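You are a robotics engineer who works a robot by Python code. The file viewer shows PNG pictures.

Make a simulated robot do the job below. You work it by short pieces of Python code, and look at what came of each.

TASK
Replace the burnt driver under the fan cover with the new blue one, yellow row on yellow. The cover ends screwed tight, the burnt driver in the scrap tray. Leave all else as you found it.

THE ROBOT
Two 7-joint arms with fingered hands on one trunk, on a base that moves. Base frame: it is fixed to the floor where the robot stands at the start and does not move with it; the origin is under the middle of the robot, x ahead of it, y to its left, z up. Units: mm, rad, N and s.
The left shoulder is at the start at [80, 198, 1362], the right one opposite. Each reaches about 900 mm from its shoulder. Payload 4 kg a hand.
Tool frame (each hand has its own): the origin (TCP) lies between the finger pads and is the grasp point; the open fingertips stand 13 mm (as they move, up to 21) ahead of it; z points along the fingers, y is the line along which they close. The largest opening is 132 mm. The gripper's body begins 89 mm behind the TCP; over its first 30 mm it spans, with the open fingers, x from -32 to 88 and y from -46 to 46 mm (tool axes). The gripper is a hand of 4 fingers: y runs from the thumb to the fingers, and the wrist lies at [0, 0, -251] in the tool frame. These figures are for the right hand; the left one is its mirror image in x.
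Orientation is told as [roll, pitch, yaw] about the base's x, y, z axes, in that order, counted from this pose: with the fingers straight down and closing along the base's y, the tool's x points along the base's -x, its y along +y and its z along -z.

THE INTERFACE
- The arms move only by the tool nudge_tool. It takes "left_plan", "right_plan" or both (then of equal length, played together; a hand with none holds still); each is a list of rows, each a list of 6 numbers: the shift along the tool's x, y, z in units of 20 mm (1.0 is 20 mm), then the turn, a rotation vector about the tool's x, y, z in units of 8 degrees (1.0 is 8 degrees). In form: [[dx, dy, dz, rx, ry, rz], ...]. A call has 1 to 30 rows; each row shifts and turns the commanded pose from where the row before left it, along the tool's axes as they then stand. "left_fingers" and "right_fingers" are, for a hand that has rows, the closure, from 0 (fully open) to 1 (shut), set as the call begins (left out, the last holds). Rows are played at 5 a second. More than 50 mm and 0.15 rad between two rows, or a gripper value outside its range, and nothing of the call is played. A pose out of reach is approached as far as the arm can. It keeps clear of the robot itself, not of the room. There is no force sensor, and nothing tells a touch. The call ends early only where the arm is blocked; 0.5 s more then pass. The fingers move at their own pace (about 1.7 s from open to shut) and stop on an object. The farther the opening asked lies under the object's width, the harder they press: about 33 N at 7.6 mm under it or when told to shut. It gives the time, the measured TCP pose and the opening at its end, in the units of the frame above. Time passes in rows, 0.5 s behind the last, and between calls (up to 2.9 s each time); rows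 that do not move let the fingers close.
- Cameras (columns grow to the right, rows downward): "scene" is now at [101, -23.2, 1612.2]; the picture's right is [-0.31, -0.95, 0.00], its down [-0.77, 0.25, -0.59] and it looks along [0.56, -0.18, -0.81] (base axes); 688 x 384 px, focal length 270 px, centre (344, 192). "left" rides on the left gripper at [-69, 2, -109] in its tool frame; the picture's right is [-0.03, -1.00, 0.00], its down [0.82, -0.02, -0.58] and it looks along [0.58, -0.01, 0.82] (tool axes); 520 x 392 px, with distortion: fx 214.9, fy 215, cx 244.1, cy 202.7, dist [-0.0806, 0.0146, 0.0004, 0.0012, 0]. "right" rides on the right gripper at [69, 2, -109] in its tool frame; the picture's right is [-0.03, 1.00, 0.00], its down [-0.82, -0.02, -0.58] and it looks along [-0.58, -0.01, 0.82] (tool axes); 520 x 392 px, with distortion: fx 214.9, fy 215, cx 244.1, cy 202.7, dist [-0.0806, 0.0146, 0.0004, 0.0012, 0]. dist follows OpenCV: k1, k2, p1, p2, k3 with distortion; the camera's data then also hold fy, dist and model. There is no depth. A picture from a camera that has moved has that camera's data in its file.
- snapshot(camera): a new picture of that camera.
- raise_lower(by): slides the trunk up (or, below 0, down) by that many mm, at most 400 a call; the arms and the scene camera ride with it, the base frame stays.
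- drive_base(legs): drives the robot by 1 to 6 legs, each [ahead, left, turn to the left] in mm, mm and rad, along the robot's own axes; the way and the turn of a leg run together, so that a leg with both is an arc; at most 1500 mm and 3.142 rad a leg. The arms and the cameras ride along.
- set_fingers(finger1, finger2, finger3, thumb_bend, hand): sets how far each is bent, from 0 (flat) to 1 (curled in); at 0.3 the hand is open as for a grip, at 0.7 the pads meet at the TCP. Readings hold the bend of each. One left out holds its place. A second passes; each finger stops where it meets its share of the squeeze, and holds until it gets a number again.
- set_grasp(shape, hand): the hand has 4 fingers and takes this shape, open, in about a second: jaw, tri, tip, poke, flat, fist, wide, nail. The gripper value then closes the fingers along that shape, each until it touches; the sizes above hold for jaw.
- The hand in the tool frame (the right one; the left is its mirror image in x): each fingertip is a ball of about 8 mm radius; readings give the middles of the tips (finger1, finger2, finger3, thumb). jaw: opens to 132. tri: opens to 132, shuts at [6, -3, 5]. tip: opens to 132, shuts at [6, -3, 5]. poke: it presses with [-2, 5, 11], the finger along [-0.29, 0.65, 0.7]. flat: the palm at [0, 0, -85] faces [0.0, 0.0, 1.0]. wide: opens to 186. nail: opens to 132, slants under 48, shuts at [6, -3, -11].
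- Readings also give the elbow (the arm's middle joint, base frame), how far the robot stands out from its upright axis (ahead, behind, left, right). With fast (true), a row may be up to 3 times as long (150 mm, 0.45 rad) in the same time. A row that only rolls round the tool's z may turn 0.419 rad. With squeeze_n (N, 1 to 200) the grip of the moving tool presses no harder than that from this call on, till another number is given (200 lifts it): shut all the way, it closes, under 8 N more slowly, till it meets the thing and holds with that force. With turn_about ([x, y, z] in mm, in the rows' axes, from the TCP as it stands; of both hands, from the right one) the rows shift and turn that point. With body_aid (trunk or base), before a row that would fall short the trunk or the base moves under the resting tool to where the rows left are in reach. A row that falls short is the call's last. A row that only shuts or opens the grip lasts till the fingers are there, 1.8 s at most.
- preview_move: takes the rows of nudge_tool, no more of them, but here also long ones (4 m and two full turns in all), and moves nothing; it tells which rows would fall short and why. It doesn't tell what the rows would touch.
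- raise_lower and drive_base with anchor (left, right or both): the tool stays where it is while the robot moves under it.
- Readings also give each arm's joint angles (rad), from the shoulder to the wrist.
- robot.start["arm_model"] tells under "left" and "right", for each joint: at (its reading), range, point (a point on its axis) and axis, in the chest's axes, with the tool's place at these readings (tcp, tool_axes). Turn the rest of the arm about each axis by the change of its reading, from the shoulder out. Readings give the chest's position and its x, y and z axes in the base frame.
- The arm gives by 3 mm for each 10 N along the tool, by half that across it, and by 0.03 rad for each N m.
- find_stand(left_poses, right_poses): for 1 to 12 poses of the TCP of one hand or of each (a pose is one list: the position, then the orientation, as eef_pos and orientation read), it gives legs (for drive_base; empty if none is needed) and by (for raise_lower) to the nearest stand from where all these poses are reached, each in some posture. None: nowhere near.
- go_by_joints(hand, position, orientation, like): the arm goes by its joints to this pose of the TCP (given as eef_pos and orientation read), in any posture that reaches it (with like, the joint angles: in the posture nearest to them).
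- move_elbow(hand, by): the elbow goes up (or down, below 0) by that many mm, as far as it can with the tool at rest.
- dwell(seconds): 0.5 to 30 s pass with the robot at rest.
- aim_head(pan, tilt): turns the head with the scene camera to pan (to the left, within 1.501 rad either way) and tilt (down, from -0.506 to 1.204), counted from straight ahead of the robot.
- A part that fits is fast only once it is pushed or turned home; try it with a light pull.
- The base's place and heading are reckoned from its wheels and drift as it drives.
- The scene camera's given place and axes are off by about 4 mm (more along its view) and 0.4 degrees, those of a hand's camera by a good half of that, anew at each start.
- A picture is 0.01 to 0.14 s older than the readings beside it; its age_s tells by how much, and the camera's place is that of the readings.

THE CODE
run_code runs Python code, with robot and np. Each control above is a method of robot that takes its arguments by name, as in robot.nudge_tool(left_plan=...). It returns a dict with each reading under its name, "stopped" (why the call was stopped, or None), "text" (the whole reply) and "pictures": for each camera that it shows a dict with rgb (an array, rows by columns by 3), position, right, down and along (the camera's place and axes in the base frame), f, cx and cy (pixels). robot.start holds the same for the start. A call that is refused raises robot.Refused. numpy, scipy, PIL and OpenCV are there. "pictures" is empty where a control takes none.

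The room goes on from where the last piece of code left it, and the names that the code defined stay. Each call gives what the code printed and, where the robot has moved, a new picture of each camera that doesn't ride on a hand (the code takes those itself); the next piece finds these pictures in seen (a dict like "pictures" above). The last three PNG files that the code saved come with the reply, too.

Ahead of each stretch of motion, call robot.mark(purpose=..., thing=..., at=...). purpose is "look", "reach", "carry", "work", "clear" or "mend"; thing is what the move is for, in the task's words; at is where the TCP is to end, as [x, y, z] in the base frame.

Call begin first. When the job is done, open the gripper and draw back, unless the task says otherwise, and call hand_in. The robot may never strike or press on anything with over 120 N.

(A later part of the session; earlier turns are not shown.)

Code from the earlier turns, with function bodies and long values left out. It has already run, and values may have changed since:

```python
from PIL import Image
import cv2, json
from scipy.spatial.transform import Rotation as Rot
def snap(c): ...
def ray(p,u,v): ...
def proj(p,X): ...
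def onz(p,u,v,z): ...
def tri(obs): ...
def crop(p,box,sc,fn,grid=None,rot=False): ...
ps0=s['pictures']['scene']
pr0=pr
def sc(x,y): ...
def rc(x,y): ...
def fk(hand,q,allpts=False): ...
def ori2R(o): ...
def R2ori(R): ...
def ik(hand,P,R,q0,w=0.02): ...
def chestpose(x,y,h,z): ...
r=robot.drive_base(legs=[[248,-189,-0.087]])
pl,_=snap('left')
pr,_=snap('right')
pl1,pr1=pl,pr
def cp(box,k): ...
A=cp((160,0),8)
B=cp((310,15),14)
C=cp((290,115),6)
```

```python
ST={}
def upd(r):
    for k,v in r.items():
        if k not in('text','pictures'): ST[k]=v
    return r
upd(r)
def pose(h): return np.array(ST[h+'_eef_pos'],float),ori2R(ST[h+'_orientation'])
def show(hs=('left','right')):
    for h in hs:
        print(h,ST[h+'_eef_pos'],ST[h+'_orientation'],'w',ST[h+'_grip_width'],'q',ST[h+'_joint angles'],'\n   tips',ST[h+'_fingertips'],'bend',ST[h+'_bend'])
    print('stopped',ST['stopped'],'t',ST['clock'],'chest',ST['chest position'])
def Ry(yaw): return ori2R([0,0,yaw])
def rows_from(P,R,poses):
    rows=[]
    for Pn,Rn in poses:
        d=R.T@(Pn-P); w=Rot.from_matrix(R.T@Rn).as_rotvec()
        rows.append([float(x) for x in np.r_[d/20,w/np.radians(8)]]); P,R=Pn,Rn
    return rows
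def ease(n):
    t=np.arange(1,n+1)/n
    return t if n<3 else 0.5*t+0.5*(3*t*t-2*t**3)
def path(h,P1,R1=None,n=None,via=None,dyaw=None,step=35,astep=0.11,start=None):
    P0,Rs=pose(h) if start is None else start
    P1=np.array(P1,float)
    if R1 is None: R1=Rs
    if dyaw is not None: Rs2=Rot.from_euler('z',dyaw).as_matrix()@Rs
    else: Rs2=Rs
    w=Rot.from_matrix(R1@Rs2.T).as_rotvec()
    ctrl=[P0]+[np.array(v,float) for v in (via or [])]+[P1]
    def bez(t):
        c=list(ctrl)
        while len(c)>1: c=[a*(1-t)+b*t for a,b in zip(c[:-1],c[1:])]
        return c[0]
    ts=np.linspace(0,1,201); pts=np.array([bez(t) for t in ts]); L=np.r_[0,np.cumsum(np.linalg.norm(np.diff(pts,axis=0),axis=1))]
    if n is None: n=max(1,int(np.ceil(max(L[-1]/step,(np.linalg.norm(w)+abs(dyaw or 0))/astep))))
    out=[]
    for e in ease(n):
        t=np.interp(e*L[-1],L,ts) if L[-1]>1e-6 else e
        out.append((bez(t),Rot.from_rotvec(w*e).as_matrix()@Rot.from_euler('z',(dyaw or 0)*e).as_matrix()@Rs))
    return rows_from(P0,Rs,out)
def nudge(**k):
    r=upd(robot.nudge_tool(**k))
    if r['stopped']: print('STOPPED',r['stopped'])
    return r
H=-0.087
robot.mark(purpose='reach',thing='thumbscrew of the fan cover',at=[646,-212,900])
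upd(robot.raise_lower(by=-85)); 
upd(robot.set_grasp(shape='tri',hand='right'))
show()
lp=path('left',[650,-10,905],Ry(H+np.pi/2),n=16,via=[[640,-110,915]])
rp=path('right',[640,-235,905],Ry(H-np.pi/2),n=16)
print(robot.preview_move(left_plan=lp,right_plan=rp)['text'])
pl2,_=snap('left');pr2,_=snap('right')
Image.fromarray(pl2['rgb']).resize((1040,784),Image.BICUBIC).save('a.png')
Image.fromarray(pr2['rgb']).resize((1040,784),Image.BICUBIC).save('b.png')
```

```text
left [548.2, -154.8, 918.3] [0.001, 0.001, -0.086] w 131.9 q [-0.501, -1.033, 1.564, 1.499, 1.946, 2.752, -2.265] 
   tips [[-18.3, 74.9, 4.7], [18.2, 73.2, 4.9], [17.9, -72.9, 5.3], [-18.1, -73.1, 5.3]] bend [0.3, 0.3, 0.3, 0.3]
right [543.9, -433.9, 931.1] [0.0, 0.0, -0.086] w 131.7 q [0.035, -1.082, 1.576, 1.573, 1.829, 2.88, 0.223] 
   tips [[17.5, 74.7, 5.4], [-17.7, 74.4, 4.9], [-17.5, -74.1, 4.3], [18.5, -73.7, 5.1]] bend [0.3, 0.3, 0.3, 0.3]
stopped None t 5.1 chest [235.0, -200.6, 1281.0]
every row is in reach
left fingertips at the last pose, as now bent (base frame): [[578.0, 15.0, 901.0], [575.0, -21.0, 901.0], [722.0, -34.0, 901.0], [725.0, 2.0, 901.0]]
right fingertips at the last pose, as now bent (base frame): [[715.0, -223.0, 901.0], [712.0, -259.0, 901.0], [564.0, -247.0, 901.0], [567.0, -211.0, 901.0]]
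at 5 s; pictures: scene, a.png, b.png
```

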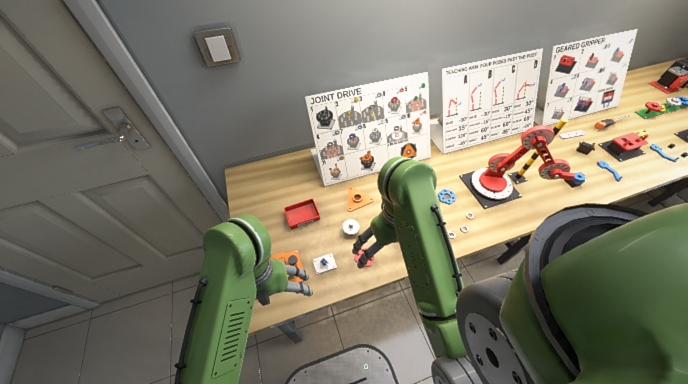

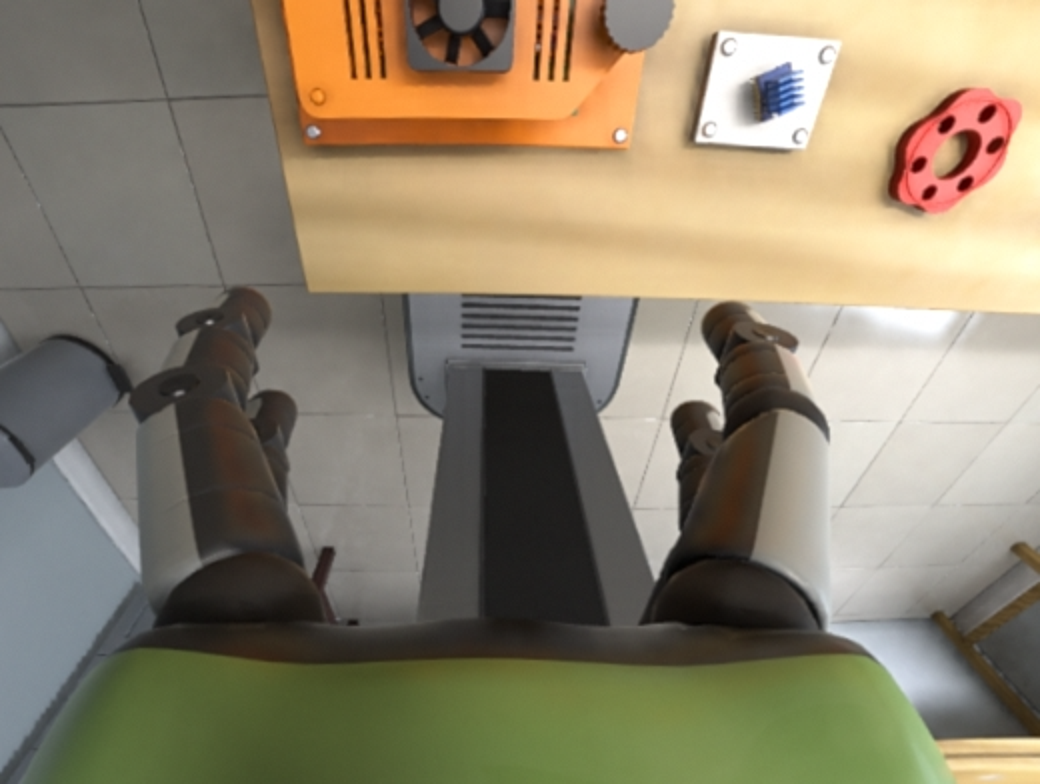

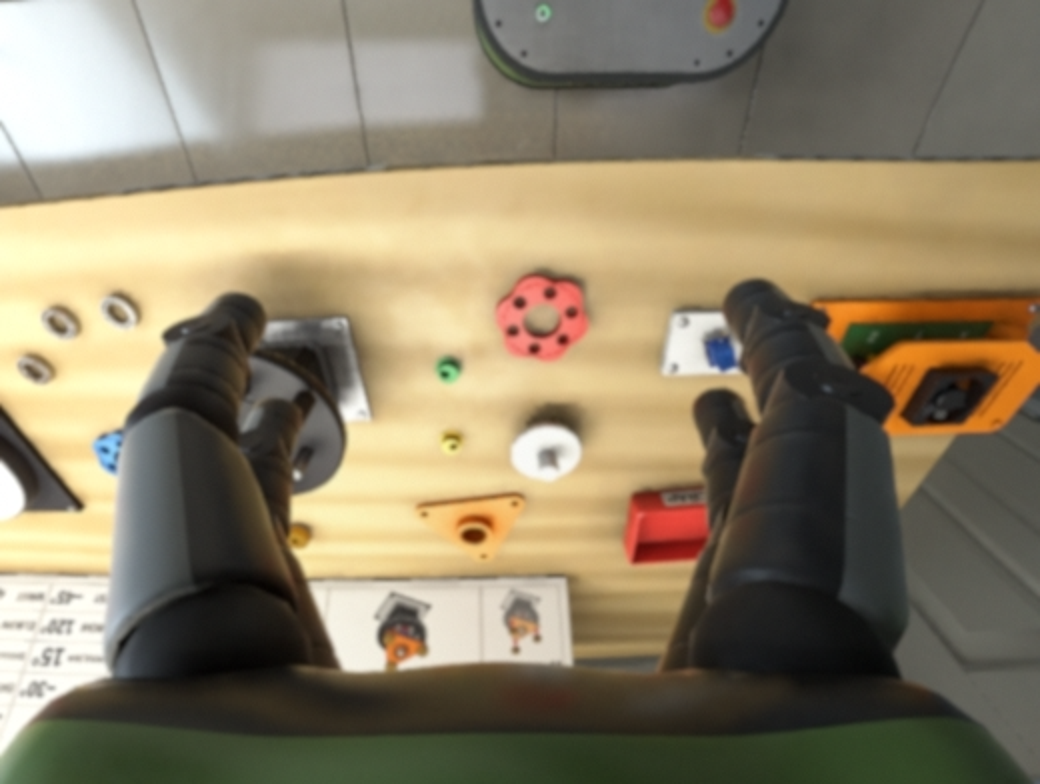

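```python
r=nudge(left_plan=lp,right_plan=rp,right_fingers=0.6)
show()
pl3,_=snap('left');pr3,_=snap('right')
def big(p,fn,k=2): Image.fromarray(p['rgb']).resize((p['rgb'].shape[1]*k,p['rgb'].shape[0]*k),Image.BICUBIC).save(fn)
big(pl3,'a.png');big(pr3,'b.png')
```

```text
left [649.8, -10.4, 905.9] [0.0, 0.004, 1.484] w 131.9 q [0.089, -0.682, 1.37, 1.344, 1.948, 2.754, -1.286] 
   tips [[-18.3, 74.9, 4.7], [18.2, 73.2, 4.9], [17.9, -72.9, 5.3], [-18.1, -73.1, 5.3]] bend [0.3, 0.3, 0.3, 0.3]
right [640.1, -235.1, 907.0] [-0.004, -0.001, -1.656] w 52.3 q [-0.541, -0.374, 1.257, 1.145, 1.955, 2.745, 2.492] 
   tips [[17.8, 33.9, 4.8], [-17.6, 34.0, 4.9], [-17.8, -34.5, 4.7], [18.7, -33.4, 5.1]] bend [0.54, 0.54, 0.54, 0.54]
stopped None t 9.3 chest [236.0, -199.8, 1291.8]
at 9 s; pictures: scene, a.png, b.png
```

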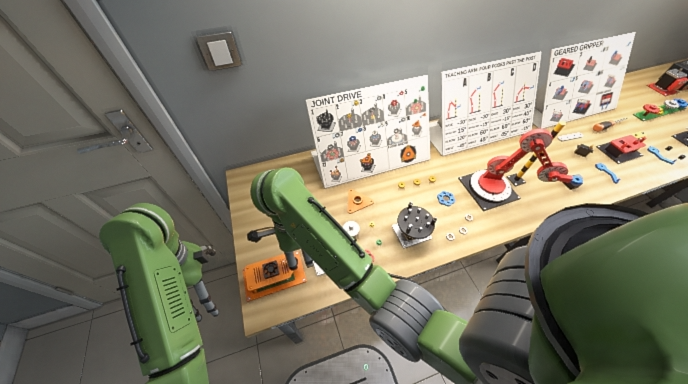

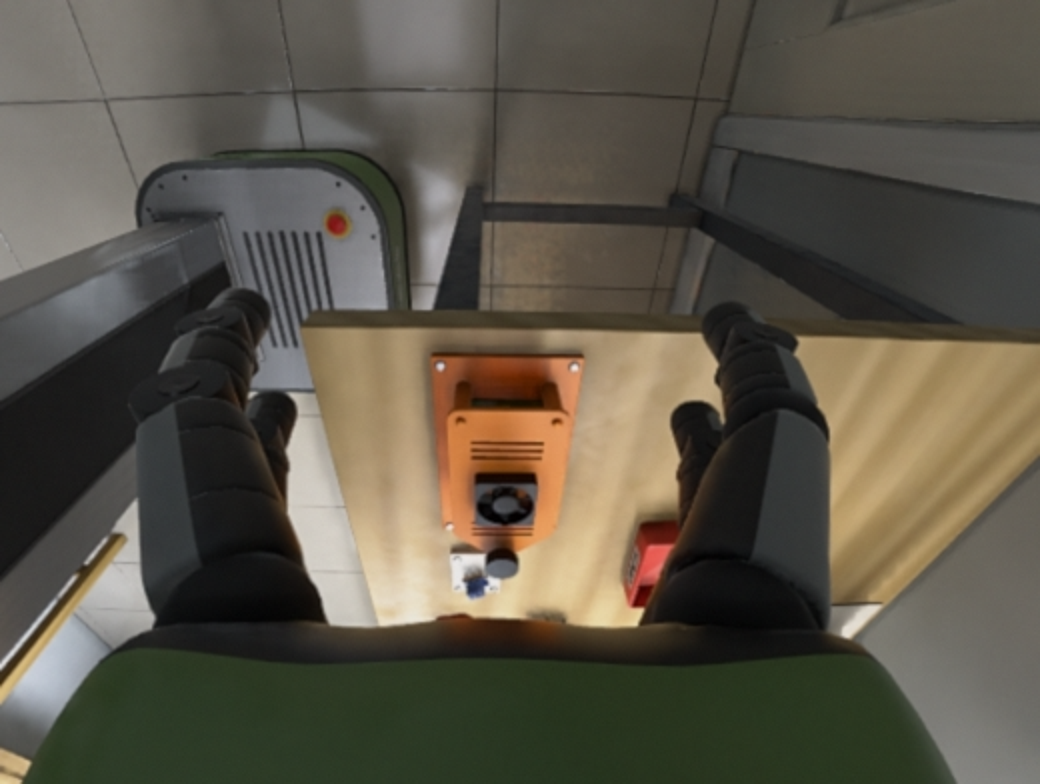

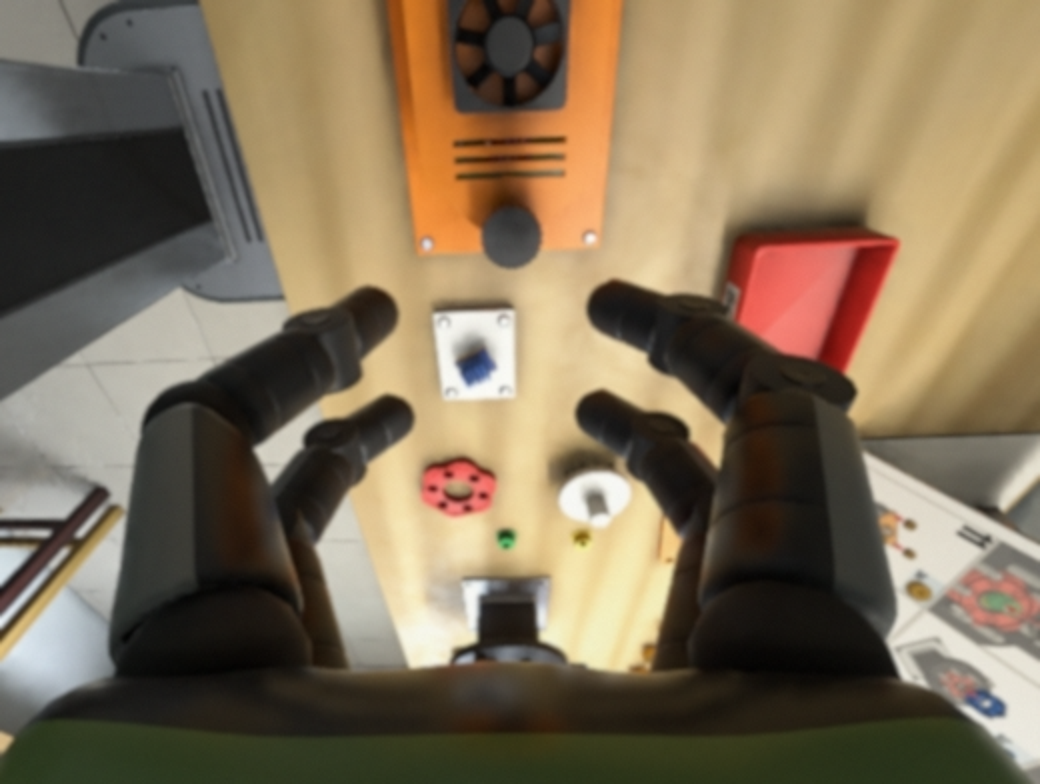

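```python
crop(pl3,(205,165,305,305),8,'a.png',grid=10)
crop(pr3,(190,0,320,210),6,'b.png',grid=10)
crop(pl2,(280,0,430,85),8,'c.png',grid=10)
```

```text
at 9 s; pictures: a.png, b.png, c.png
```

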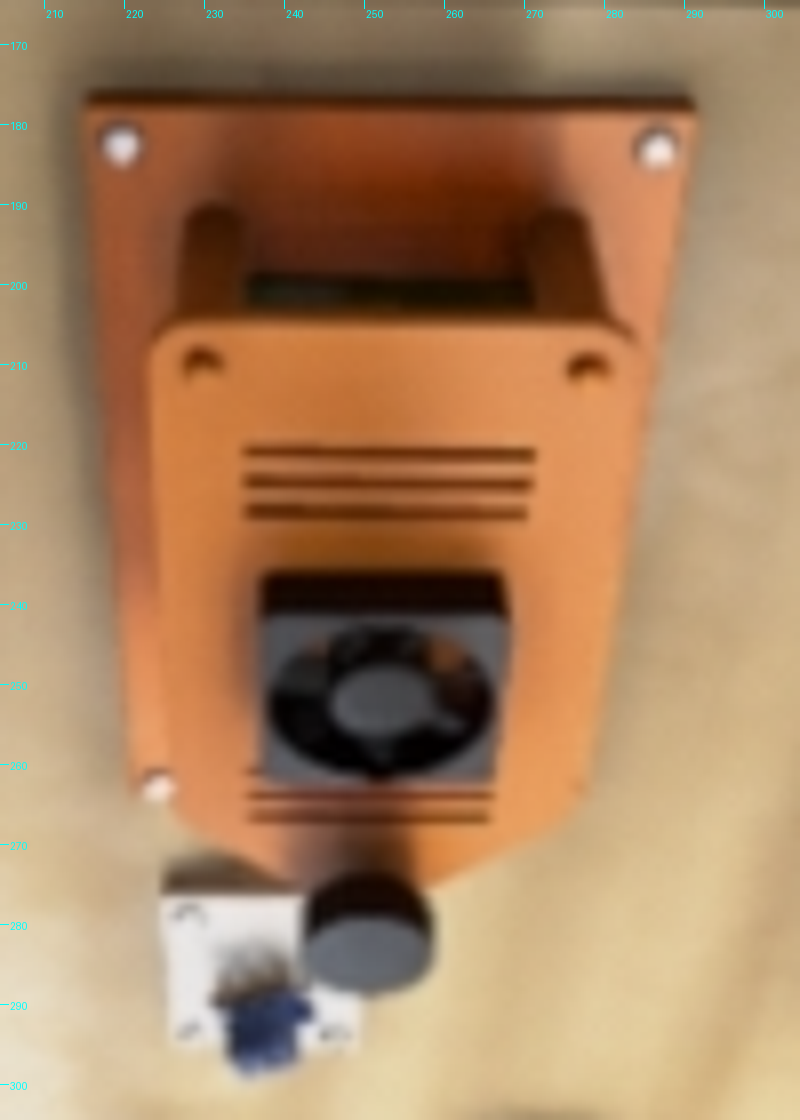

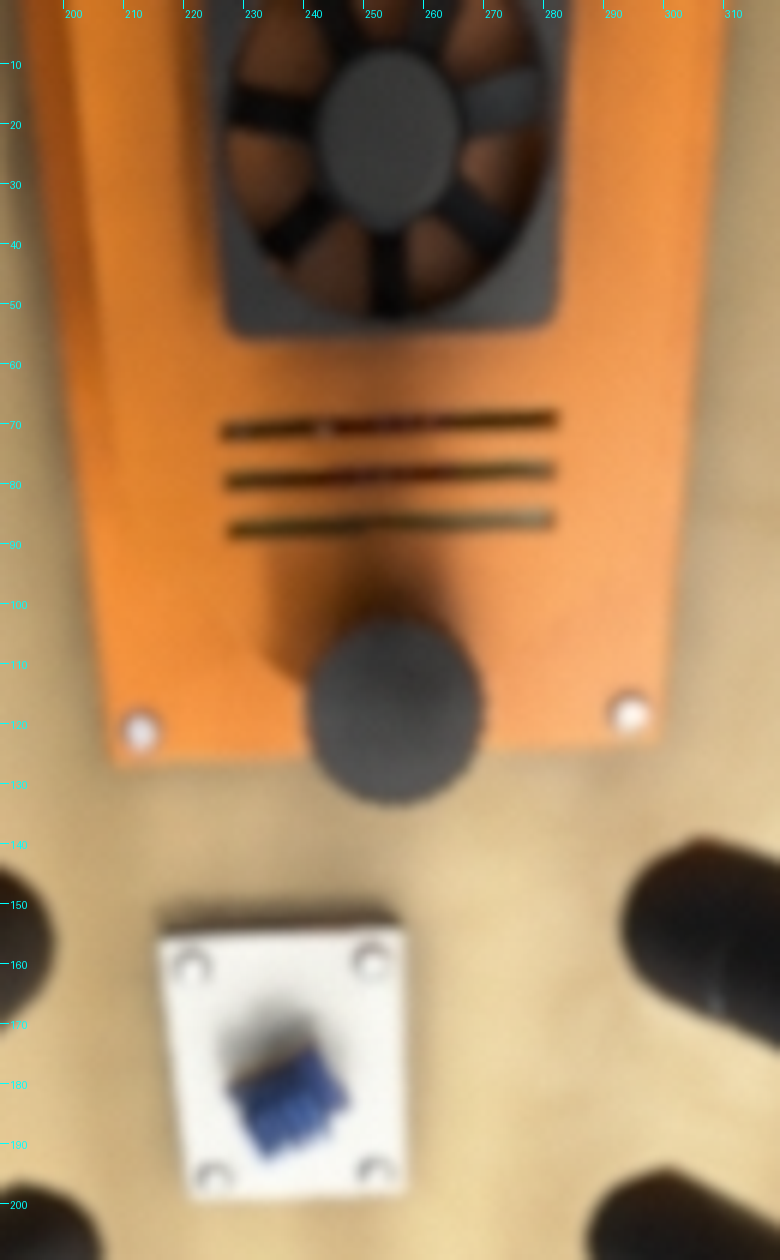

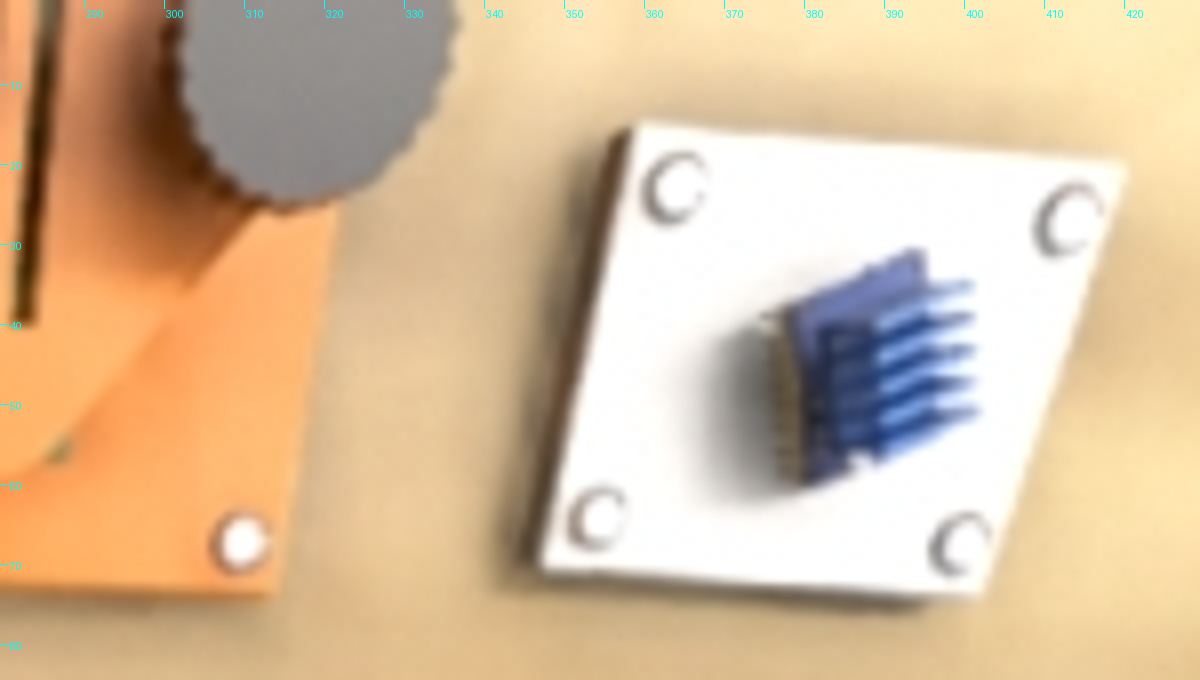

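```python
A3=cp((205,165),8);B3=cp((190,0),6);C2=cp((280,0),8)
D={'knob':[(pl1,*A(1076,176)),(pl3,*A3(369,954)),(pr3,*B3(395,713))],
 'fanhub':[(pl1,*A(592,165)),(pl3,*A3(383,700)),(pr3,*B3(390,139))],
 'screwFR':[(pl1,*A(1066,524)),(pl2,*C2(240,543)),(pl3,*A3(158,787)),(pr3,*B3(142,732))],
 'screwFL':[(pl1,*A(140,511)),(pl3,*A3(121,146))],
 'pinF':[(pl1,*A(183,410)),(pl3,*A3(203,365))],
 'slot3F':[(pl1,*A(888,370)),(pl2,*C2(25,326)),(pl3,*A3(248,819)),(pr3,*B3(228,531))],
 'slot1F':[(pl1,*A(289,360)),(pl3,*A3(245,452))],
 'fanFR':[(pl1,*A(733,350)),(pl3,*A3(258,783)),(pr3,*B3(226,341))],
 'padBL':[(pl1,*B(252,163)),(pl2,*C2(637,122)),(pr3,*B3(406,930))],
 'padFL':[(pl1,*B(160,742)),(pl2,*C2(540,568)),(pl3,*A3(162,895)),(pr3,*B3(158,940))],
 'padFR':[(pl1,*B(765,772)),(pl2,*C2(982,597)),(pr3,*B3(190,1199))],
 'drvBL':[(pl1,*B(447,400)),(pl2,*C2(785,308)),(pr3,*B3(312,1045))],
 'drvBR':[(pl1,*B(626,322)),(pl2,*C2(921,248)),(pr3,*B3(352,1104))],
 'drvFL':[(pl1,*B(490,628)),(pl2,*C2(806,490)),(pr3,*B3(226,1088))],
}
for n,o in D.items(): print(n,*tri(o), '| left only', tri([x for x in o if x[0] is not pr3])[0])
zk=tri(D['knob'])[0][2]
a,b=onz(pr3,*B3(306,715),zk),onz(pr3,*B3(486,711),zk);print(a,b,np.linalg.norm(a-b),(a+b)/2)
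a,b=onz(pl3,*A3(304,952),zk),onz(pl3,*A3(433,955),zk);print(a,b,np.linalg.norm(a-b))
# side heights: near edge of knob
e=onz(pl3,*A3(370,913),zk); print(e)
o,d=ray(pl3,*A3(370,873)); print('knob bottom',o+d*(e[1]-o[1])/d[1])
zf=tri(D['fanhub'])[0][2]
e=onz(pl3,*A3(385,613),zf); o,d=ray(pl3,*A3(385,571)); print('fan',e,o+d*(e[1]-o[1])/d[1])
for h,p in (('left',pl3),('right',pr3)):
    P,R=pose(h); print(h,proj(p,[P+R@np.array(t) for t in ST[h+'_fingertips']])*2+.5)
```

```text
knob [ 648.01 -213.23  830.77] [1.9, 1.5, 3.3] | left only [ 646.39 -212.29  831.43]
fanhub [ 653.02 -149.11  827.35] [1.8, 1.4, 3.1] | left only [ 651.48 -149.57  826.94]
screwFR [ 604.51 -222.21  783.02] [0.9, 2.5, 1.1, 3.5] | left only [ 603.68 -220.77  784.73]
screwFL [615.68 -70.   784.36] [0.1, 0.1] | left only [615.68 -70.   784.36]
pinF [628.25 -87.96 817.28] [0.3, 0.3] | left only [628.25 -87.96 817.28]
slot3F [ 627.12 -188.93  817.98] [1.3, 1.9, 1.0, 3.4] | left only [ 626.04 -188.23  819.06]
slot1F [ 632.98 -104.38  817.58] [0.2, 0.2] | left only [ 632.98 -104.38  817.58]
fanFR [ 631.16 -167.15  827.96] [2.0, 1.1, 3.0] | left only [ 629.65 -167.16  828.27]
padBL [ 648.7  -273.07  759.02] [2.8, 1.4, 4.2] | left only [ 646.11 -266.81  771.22]
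padFL [ 600.29 -261.26  781.54] [1.3, 2.4, 0.8, 3.7] | left only [ 599.57 -259.22  783.35]
padFR [ 595.27 -326.5   772.59] [1.8, 2.4, 4.1] | left only [ 594.03 -326.17  769.61]
drvBL [ 627.83 -286.35  780.61] [2.3, 2.0, 4.3] | left only [ 626.6  -283.71  782.1 ]
drvBR [ 634.01 -303.64  776.55] [2.4, 1.9, 4.3] | left only [ 632.5  -300.55  778.99]
drvFL [ 608.94 -293.01  782.39] [2.4, 2.4, 4.7] | left only [ 607.76 -289.77  784.67]
[ 638.85 -213.01  830.77] [ 663.81 -215.13  830.77] 25.050141603038263 [ 651.33 -214.07  830.77]
[ 634.82 -212.    830.77] [ 658.09 -214.39  830.77] 23.395311518980634
[ 647.25 -200.9   830.77]
knob bottom [ 647.45 -200.9   822.33]
fan [ 652.75 -129.54  827.35] [ 653.03 -129.54  818.24]
left [[234.08 325.67]
 [271.88 424.51]
 [699.89 431.68]
 [736.7  336.6 ]]
right [[607.86 313.05]
 [594.   413.47]
 [387.44 418.39]
 [371.59 315.18]]
at 9 s; pictures: none, as the robot has not moved
```

```python
pl4,ra=snap('left');pr4,rb=snap('right')
print(rb.keys())
for a,b in((pl3,pl4),(pr3,pr4)):
    print(a['position'],b['position'],a['along']*100,b['along']*100,a['right']*100,b['right']*100)
    g=lambda p:cv2.cvtColor(p['rgb'],cv2.COLOR_RGB2GRAY).astype(np.float32)
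    print(cv2.phaseCorrelate(g(a)[20:140,190:320],g(b)[20:140,190:320]),cv2.phaseCorrelate(g(a)[170:300,200:310],g(b)[170:300,200:310]))
from PIL import ImageDraw
def overlay(p,box,k,fn,pts=(),circ=(),lines=(),gamma=1.0,grid=10):
    q=dict(p); q['rgb']=(255*(p['rgb']/255.)**gamma).astype(np.uint8)
    im=crop(q,box,k,None,grid=grid); d=ImageDraw.Draw(im)
    T=lambda uv:((uv[0]-box[0]+.5)*k,(uv[1]-box[1]+.5)*k)
    for X in pts:
        x,y=T(proj(p,X)[0]); d.line([(x-5,y),(x+5,y)],fill=(255,0,255));d.line([(x,y-5),(x,y+5)],fill=(255,0,255))
    for X,rad in circ:
        v=np.array(X)-p['position'];L=np.linalg.norm(v);v/=L;a=np.cross(v,[0.3,0.5,1]);a/=np.linalg.norm(a);b=np.cross(v,a)
        t=np.linspace(0,2*np.pi,40); d.line([T(u) for u in proj(p,X+rad*(np.outer(np.cos(t),a)+np.outer(np.sin(t),b)))],fill=(0,255,0))
    for Ls in lines: d.line([T(u) for u in proj(p,Ls)],fill=(0,255,0))
    if fn: im.save(fn)
    return im
def tipsW(h):
    P,R=pose(h); return [P+R@np.array(t) for t in ST[h+'_fingertips']]
overlay(pl4,(90,130,410,250),4,'a.png',circ=[(t,8) for t in tipsW('left')],gamma=.6)
overlay(pr4,(150,120,350,240),6,'b.png',circ=[(t,8) for t in tipsW('right')],gamma=.6)
```

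```text
dict_keys(['stopped', 'text', 'taken', 'pictures'])
[ 654.3   60.9 1013.6] [ 654.3   60.9 1013.6] [ -3.66 -57.87 -81.47] [ -3.66 -57.87 -81.47] [99.8  -6.2  -0.07] [99.8  -6.2  -0.07]
((0.5120709280166551, -0.0009431921620688399), 0.9880980479864426) ((0.004171042205342701, 0.5073757927125797), 0.9955571386549208)
[ 647.4 -168.6 1016.1] [ 647.4 -168.6 1016.1] [ -6.57 -57.37 -81.64] [ -6.57 -57.37 -81.64] [ 99.4  -10.92  -0.33] [ 99.4  -10.92  -0.33]
((0.48338282678587063, 0.015687580965391135), 1.02408830118768) ((0.010867901497938703, 0.4929917053273414), 0.9999473543520327)
at 9 s; pictures: a.png, b.png
```

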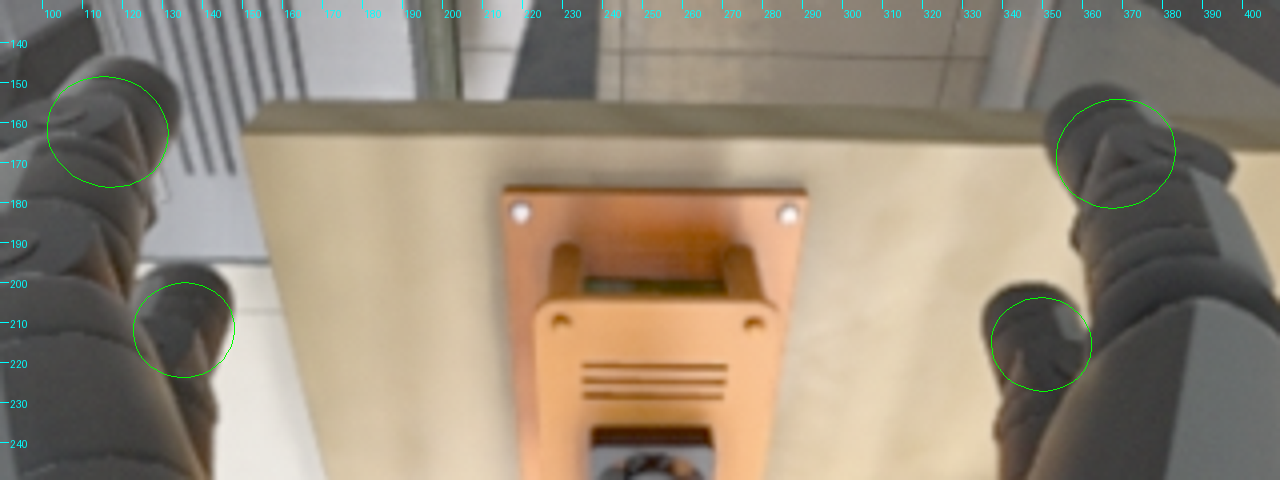

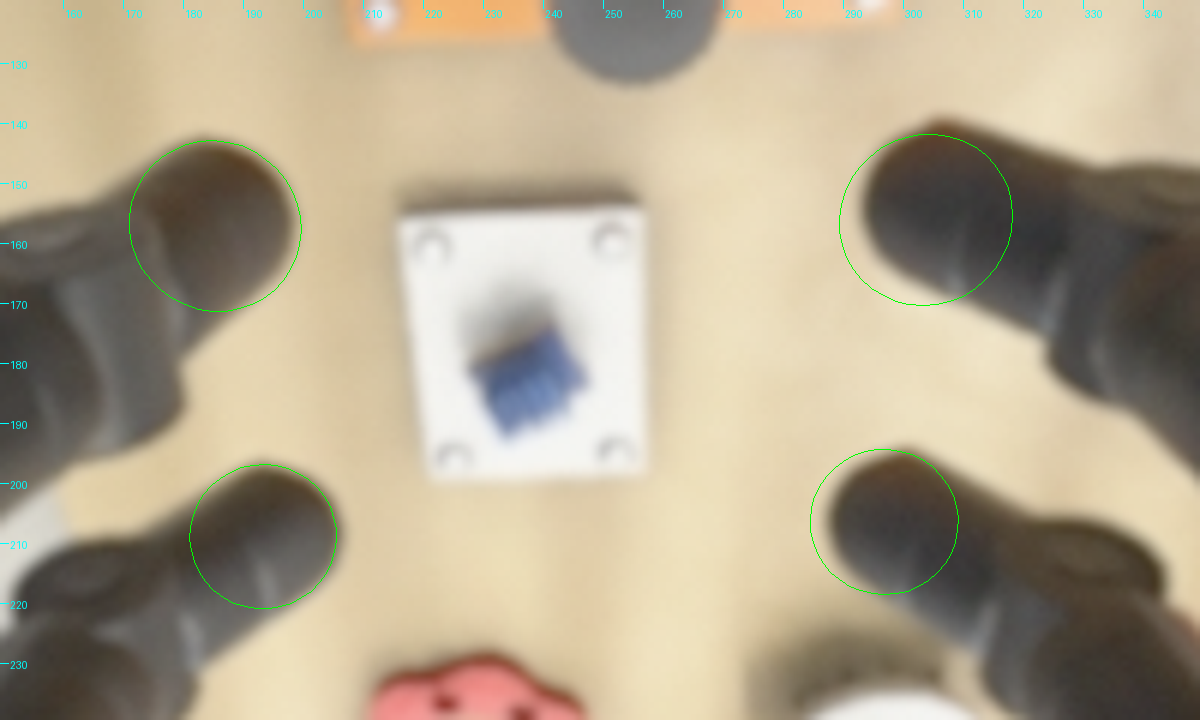

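```python
CAMT={'left':np.array([-69.,2,-109]),'right':np.array([69.,2,-109])}
def camR(p): return np.array([p['right'],p['down'],p['along']],float).T
# camera axes in the tool frame
for h,p in (('left',pl3),('right',pr3)):
    P,R=pose(h); print(h,R.T@(p['position']-P)); print(np.round(R.T@camR(p),4).tolist())
print(pl3['position'].tolist(),pl3['right'].tolist(),pl3['dist'].tolist())
crop(pr2,(320,135,520,235),7,'a.png',grid=10)
ps3=seen['scene']
crop(ps3,(230,235,340,315),10,'b.png',grid=10)
crop(pl2,(130,0,340,85),7,'c.png',grid=10)
```

```text
left [ -70.99    1.7  -107.98]
[[-0.0248, 0.8168, 0.5764], [-0.9996, -0.0206, -0.0137], [0.0006, -0.5765, 0.817]]
right [  66.77    1.18 -109.17]
[[-0.0242, -0.8169, -0.5764], [0.9997, -0.0201, -0.0134], [-0.0007, -0.5765, 0.817]]
[654.3, 60.9, 1013.6] [0.998, -0.062, -0.0007] [-0.0806, 0.0146, 0.0004, 0.0012, 0.0]
at 9 s; pictures: a.png, b.png, c.png
```

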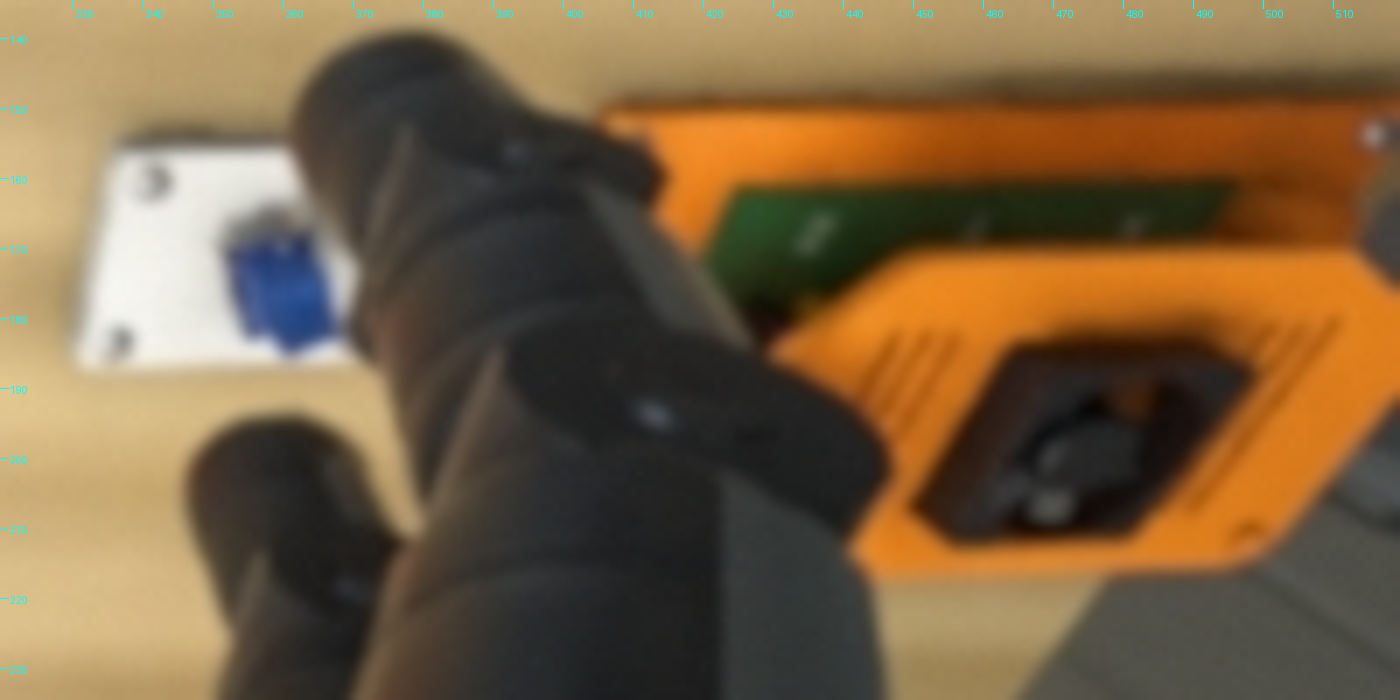

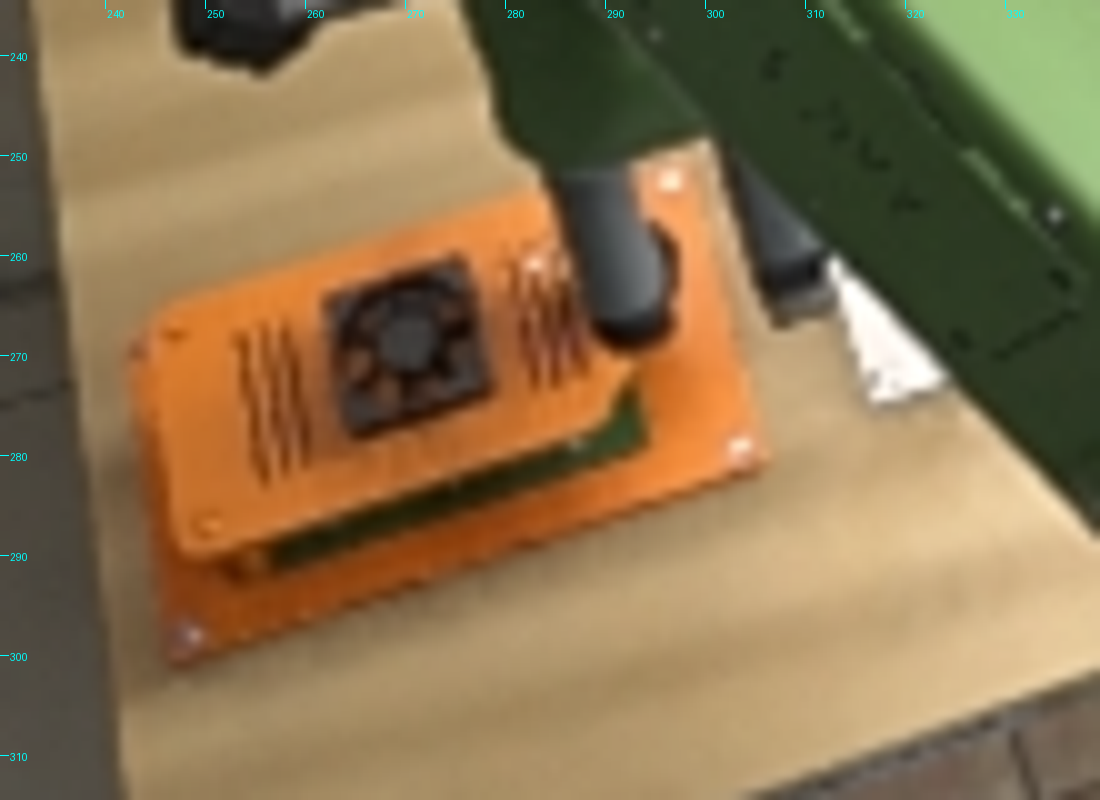

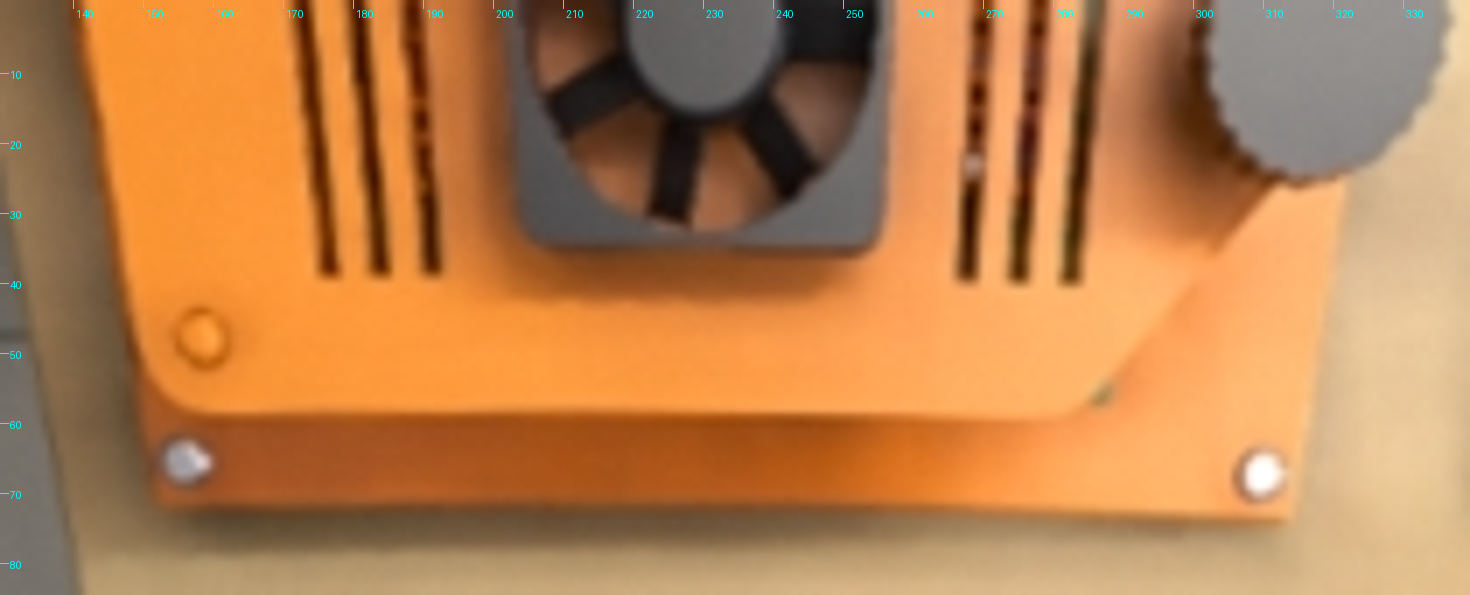

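```python
pv=robot.preview_move(left_plan=[[0]*6],right_plan=[[0]*6]); print(pv.keys()); print(pv['text'])
upd(robot.dwell(seconds=0.5)); show()
pl5,_=snap('left');pr5,_=snap('right')
for h,p in (('left',pl5),('right',pr5)):
    P,R=pose(h); print(h,p['position'],R.T@(p['position']-P)); print(np.round(R.T@camR(p),4).tolist())
```

```text
dict_keys(['stopped', 'text', 'every row is in reach', 'left fingertips at the last pose, as now bent (base frame)', 'right fingertips at the last pose, as now bent (base frame)', 'pictures'])
every row is in reach
left fingertips at the last pose, as now bent (base frame): [[578.0, 15.0, 901.0], [575.0, -21.0, 901.0], [722.0, -34.0, 901.0], [725.0, 2.0, 901.0]]
right fingertips at the last pose, as now bent (base frame): [[675.0, -220.0, 901.0], [672.0, -256.0, 901.0], [604.0, -250.0, 901.0], [607.0, -214.0, 901.0]]
left [649.7, -10.5, 905.8] [0.0, 0.004, 1.484] w 131.9 q [0.089, -0.682, 1.37, 1.344, 1.948, 2.754, -1.286] 
   tips [[-18.3, 74.9, 4.7], [18.2, 73.2, 4.9], [17.9, -72.9, 5.3], [-18.1, -73.1, 5.3]] bend [0.3, 0.3, 0.3, 0.3]
right [640.0, -235.1, 906.8] [-0.004, -0.001, -1.656] w 52.3 q [-0.541, -0.374, 1.257, 1.145, 1.955, 2.745, 2.492] 
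   tips [[17.8, 33.9, 4.8], [-17.6, 34.0, 4.9], [-17.8, -34.5, 4.7], [18.7, -33.4, 5.1]] bend [0.54, 0.54, 0.54, 0.54]
stopped None t 9.8 chest [236.0, -199.8, 1291.8]
left [ 654.4   60.9 1013.4] [ -71.11    1.51 -107.89]
[[-0.0247, 0.8168, 0.5765], [-0.9996, -0.0208, -0.0134], [0.001, -0.5765, 0.817]]
right [ 647.4 -168.6 1015.9] [  66.78    1.28 -109.17]
[[-0.0239, -0.8167, -0.5766], [0.9997, -0.0195, -0.0138], [0.0, -0.5768, 0.8168]]
at 10 s; pictures: scene
```

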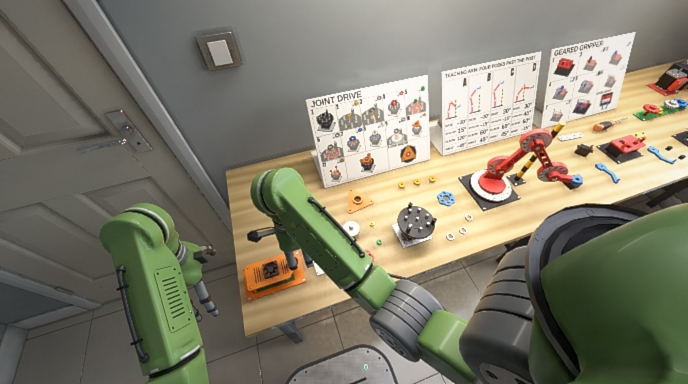

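```python
CMD={'left':(np.array([650.,-10,905.5]),Ry(H+np.pi/2)),'right':(np.array([640.,-235,906]),Ry(H-np.pi/2))}
LOG=[]
def apply_rows(P,R,rows,about=None):
    for w in rows:
        w=np.array(w,float); Rn=R@Rot.from_rotvec(w[3:]*np.radians(8)).as_matrix()
        if about is None: P=P+R@(w[:3]*20)
        else: P=P+R@about+R@(w[:3]*20)-Rn@about
        R=Rn
    return P,R
def nudge(**k):
    r=upd(robot.nudge_tool(**k))
    if r['stopped']: print('STOPPED',r['stopped'])
    for h in('left','right'):
        if h+'_plan' in k:
            CMD[h]=apply_rows(*CMD[h],k[h+'_plan'],np.array(k['turn_about']) if 'turn_about' in k else None)
            P,R=pose(h); e=P-CMD[h][0]; ew=Rot.from_matrix(R@CMD[h][1].T).as_rotvec()
            LOG.append((h,CMD[h],(P,R)))
            print(h,'cmd',CMD[h][0],'yaw %.3f'%R2ori(CMD[h][1])[2],'read-cmd',e,'mrad',ew*1000,'w',ST[h+'_grip_width'])
    return r
def go(h,P,R=None,**k): return path(h,P,R,start=CMD[h],**k)
V={}
def view(h,name):
    p,_=snap(h); p=dict(p); p['hand']=h; p['cmd']=(CMD[h][0].copy(),CMD[h][1].copy()); p['read']=pose(h); p['tips']=np.array(ST[h+'_fingertips']); V[name]=p; return p
view('left','L3');view('right','R3')
robot.mark(purpose='reach',thing='thumbscrew of the fan cover',at=[649,-213,833])
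nudge(right_plan=go('right',[649,-213,860],Ry(H-np.pi/2-0.3),n=5,via=[[648,-215,890]]),right_fingers=0.72)
show(['right'])
p=view('right','R4');big(p,'a.png')
p=view('left','L4');crop(p,(190,220,320,330),8,'b.png',grid=10)
```

```text
right cmd [ 649. -213.  860.] yaw -1.958 read-cmd [-0.4  0.   0.3] mrad [3.36 2.96 3.8 ] w 36.8
right [648.6, -213.0, 860.3] [-0.004, 0.002, -1.954] w 36.8 q [-0.581, -0.18, 0.88, 1.288, 2.053, 2.635, 2.929] 
   tips [[17.5, 25.7, 5.6], [-18.3, 25.7, 4.3], [-18.0, -27.5, 4.8], [18.3, -26.1, 4.9]] bend [0.59, 0.59, 0.59, 0.59]
stopped None t 11.3 chest [236.1, -199.8, 1291.8]
at 11 s; pictures: scene, a.png, b.png
```

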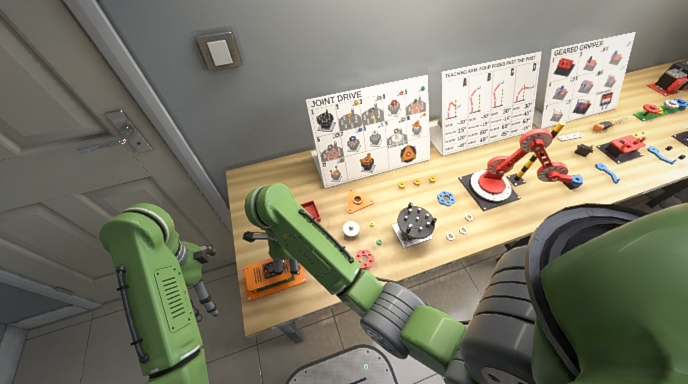

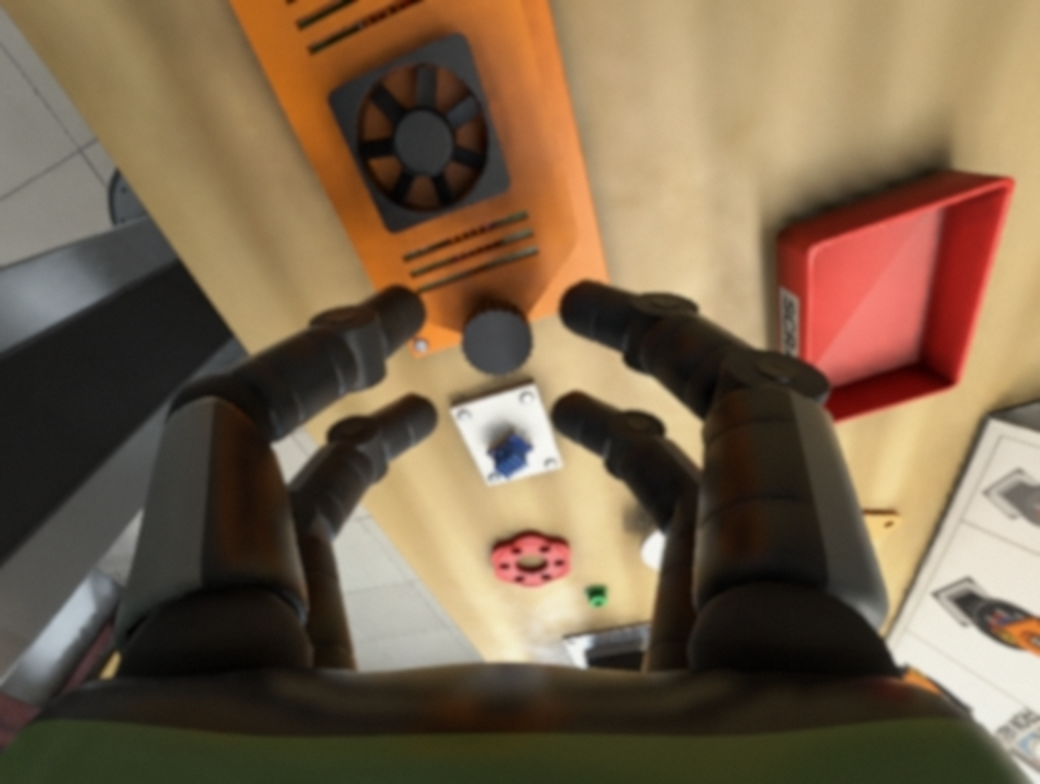

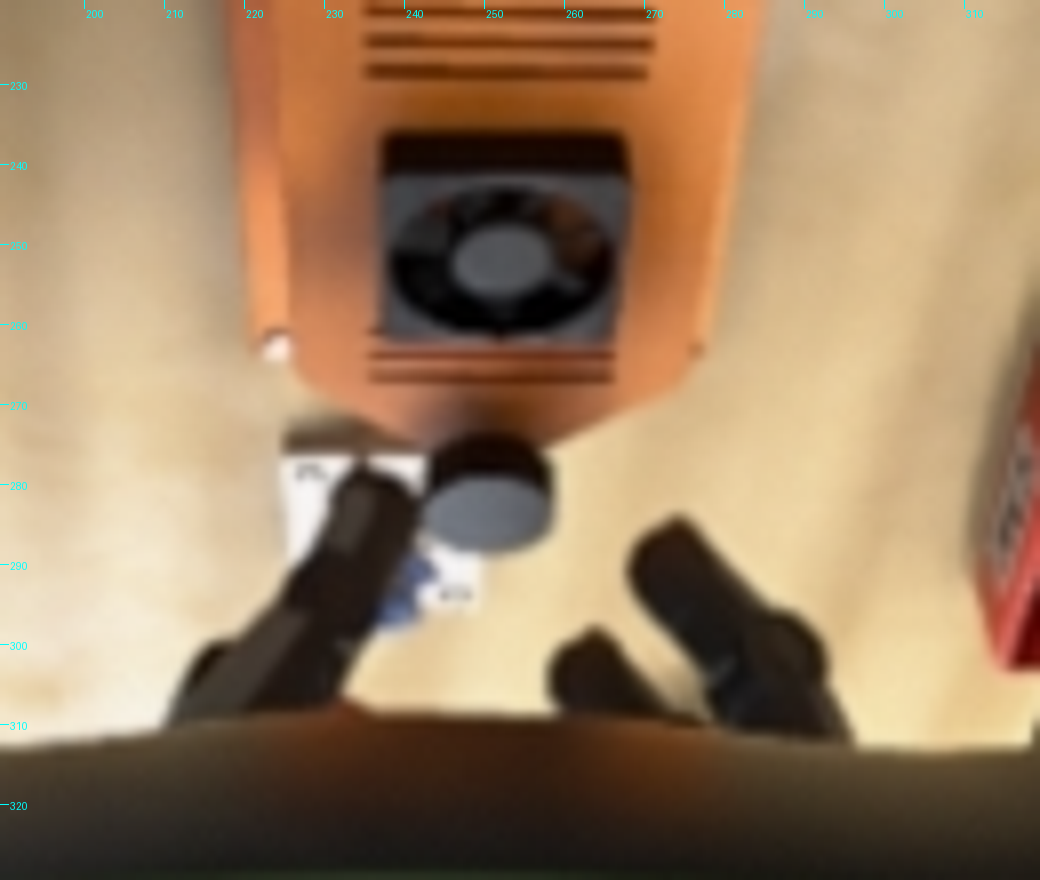

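```python
crop(V['R4'],(140,0,300,130),7,'a.png',grid=10)
overlay(V['R4'],(180,125,320,250),8,'b.png',gamma=.7)
```

```text
at 11 s; pictures: a.png, b.png
```

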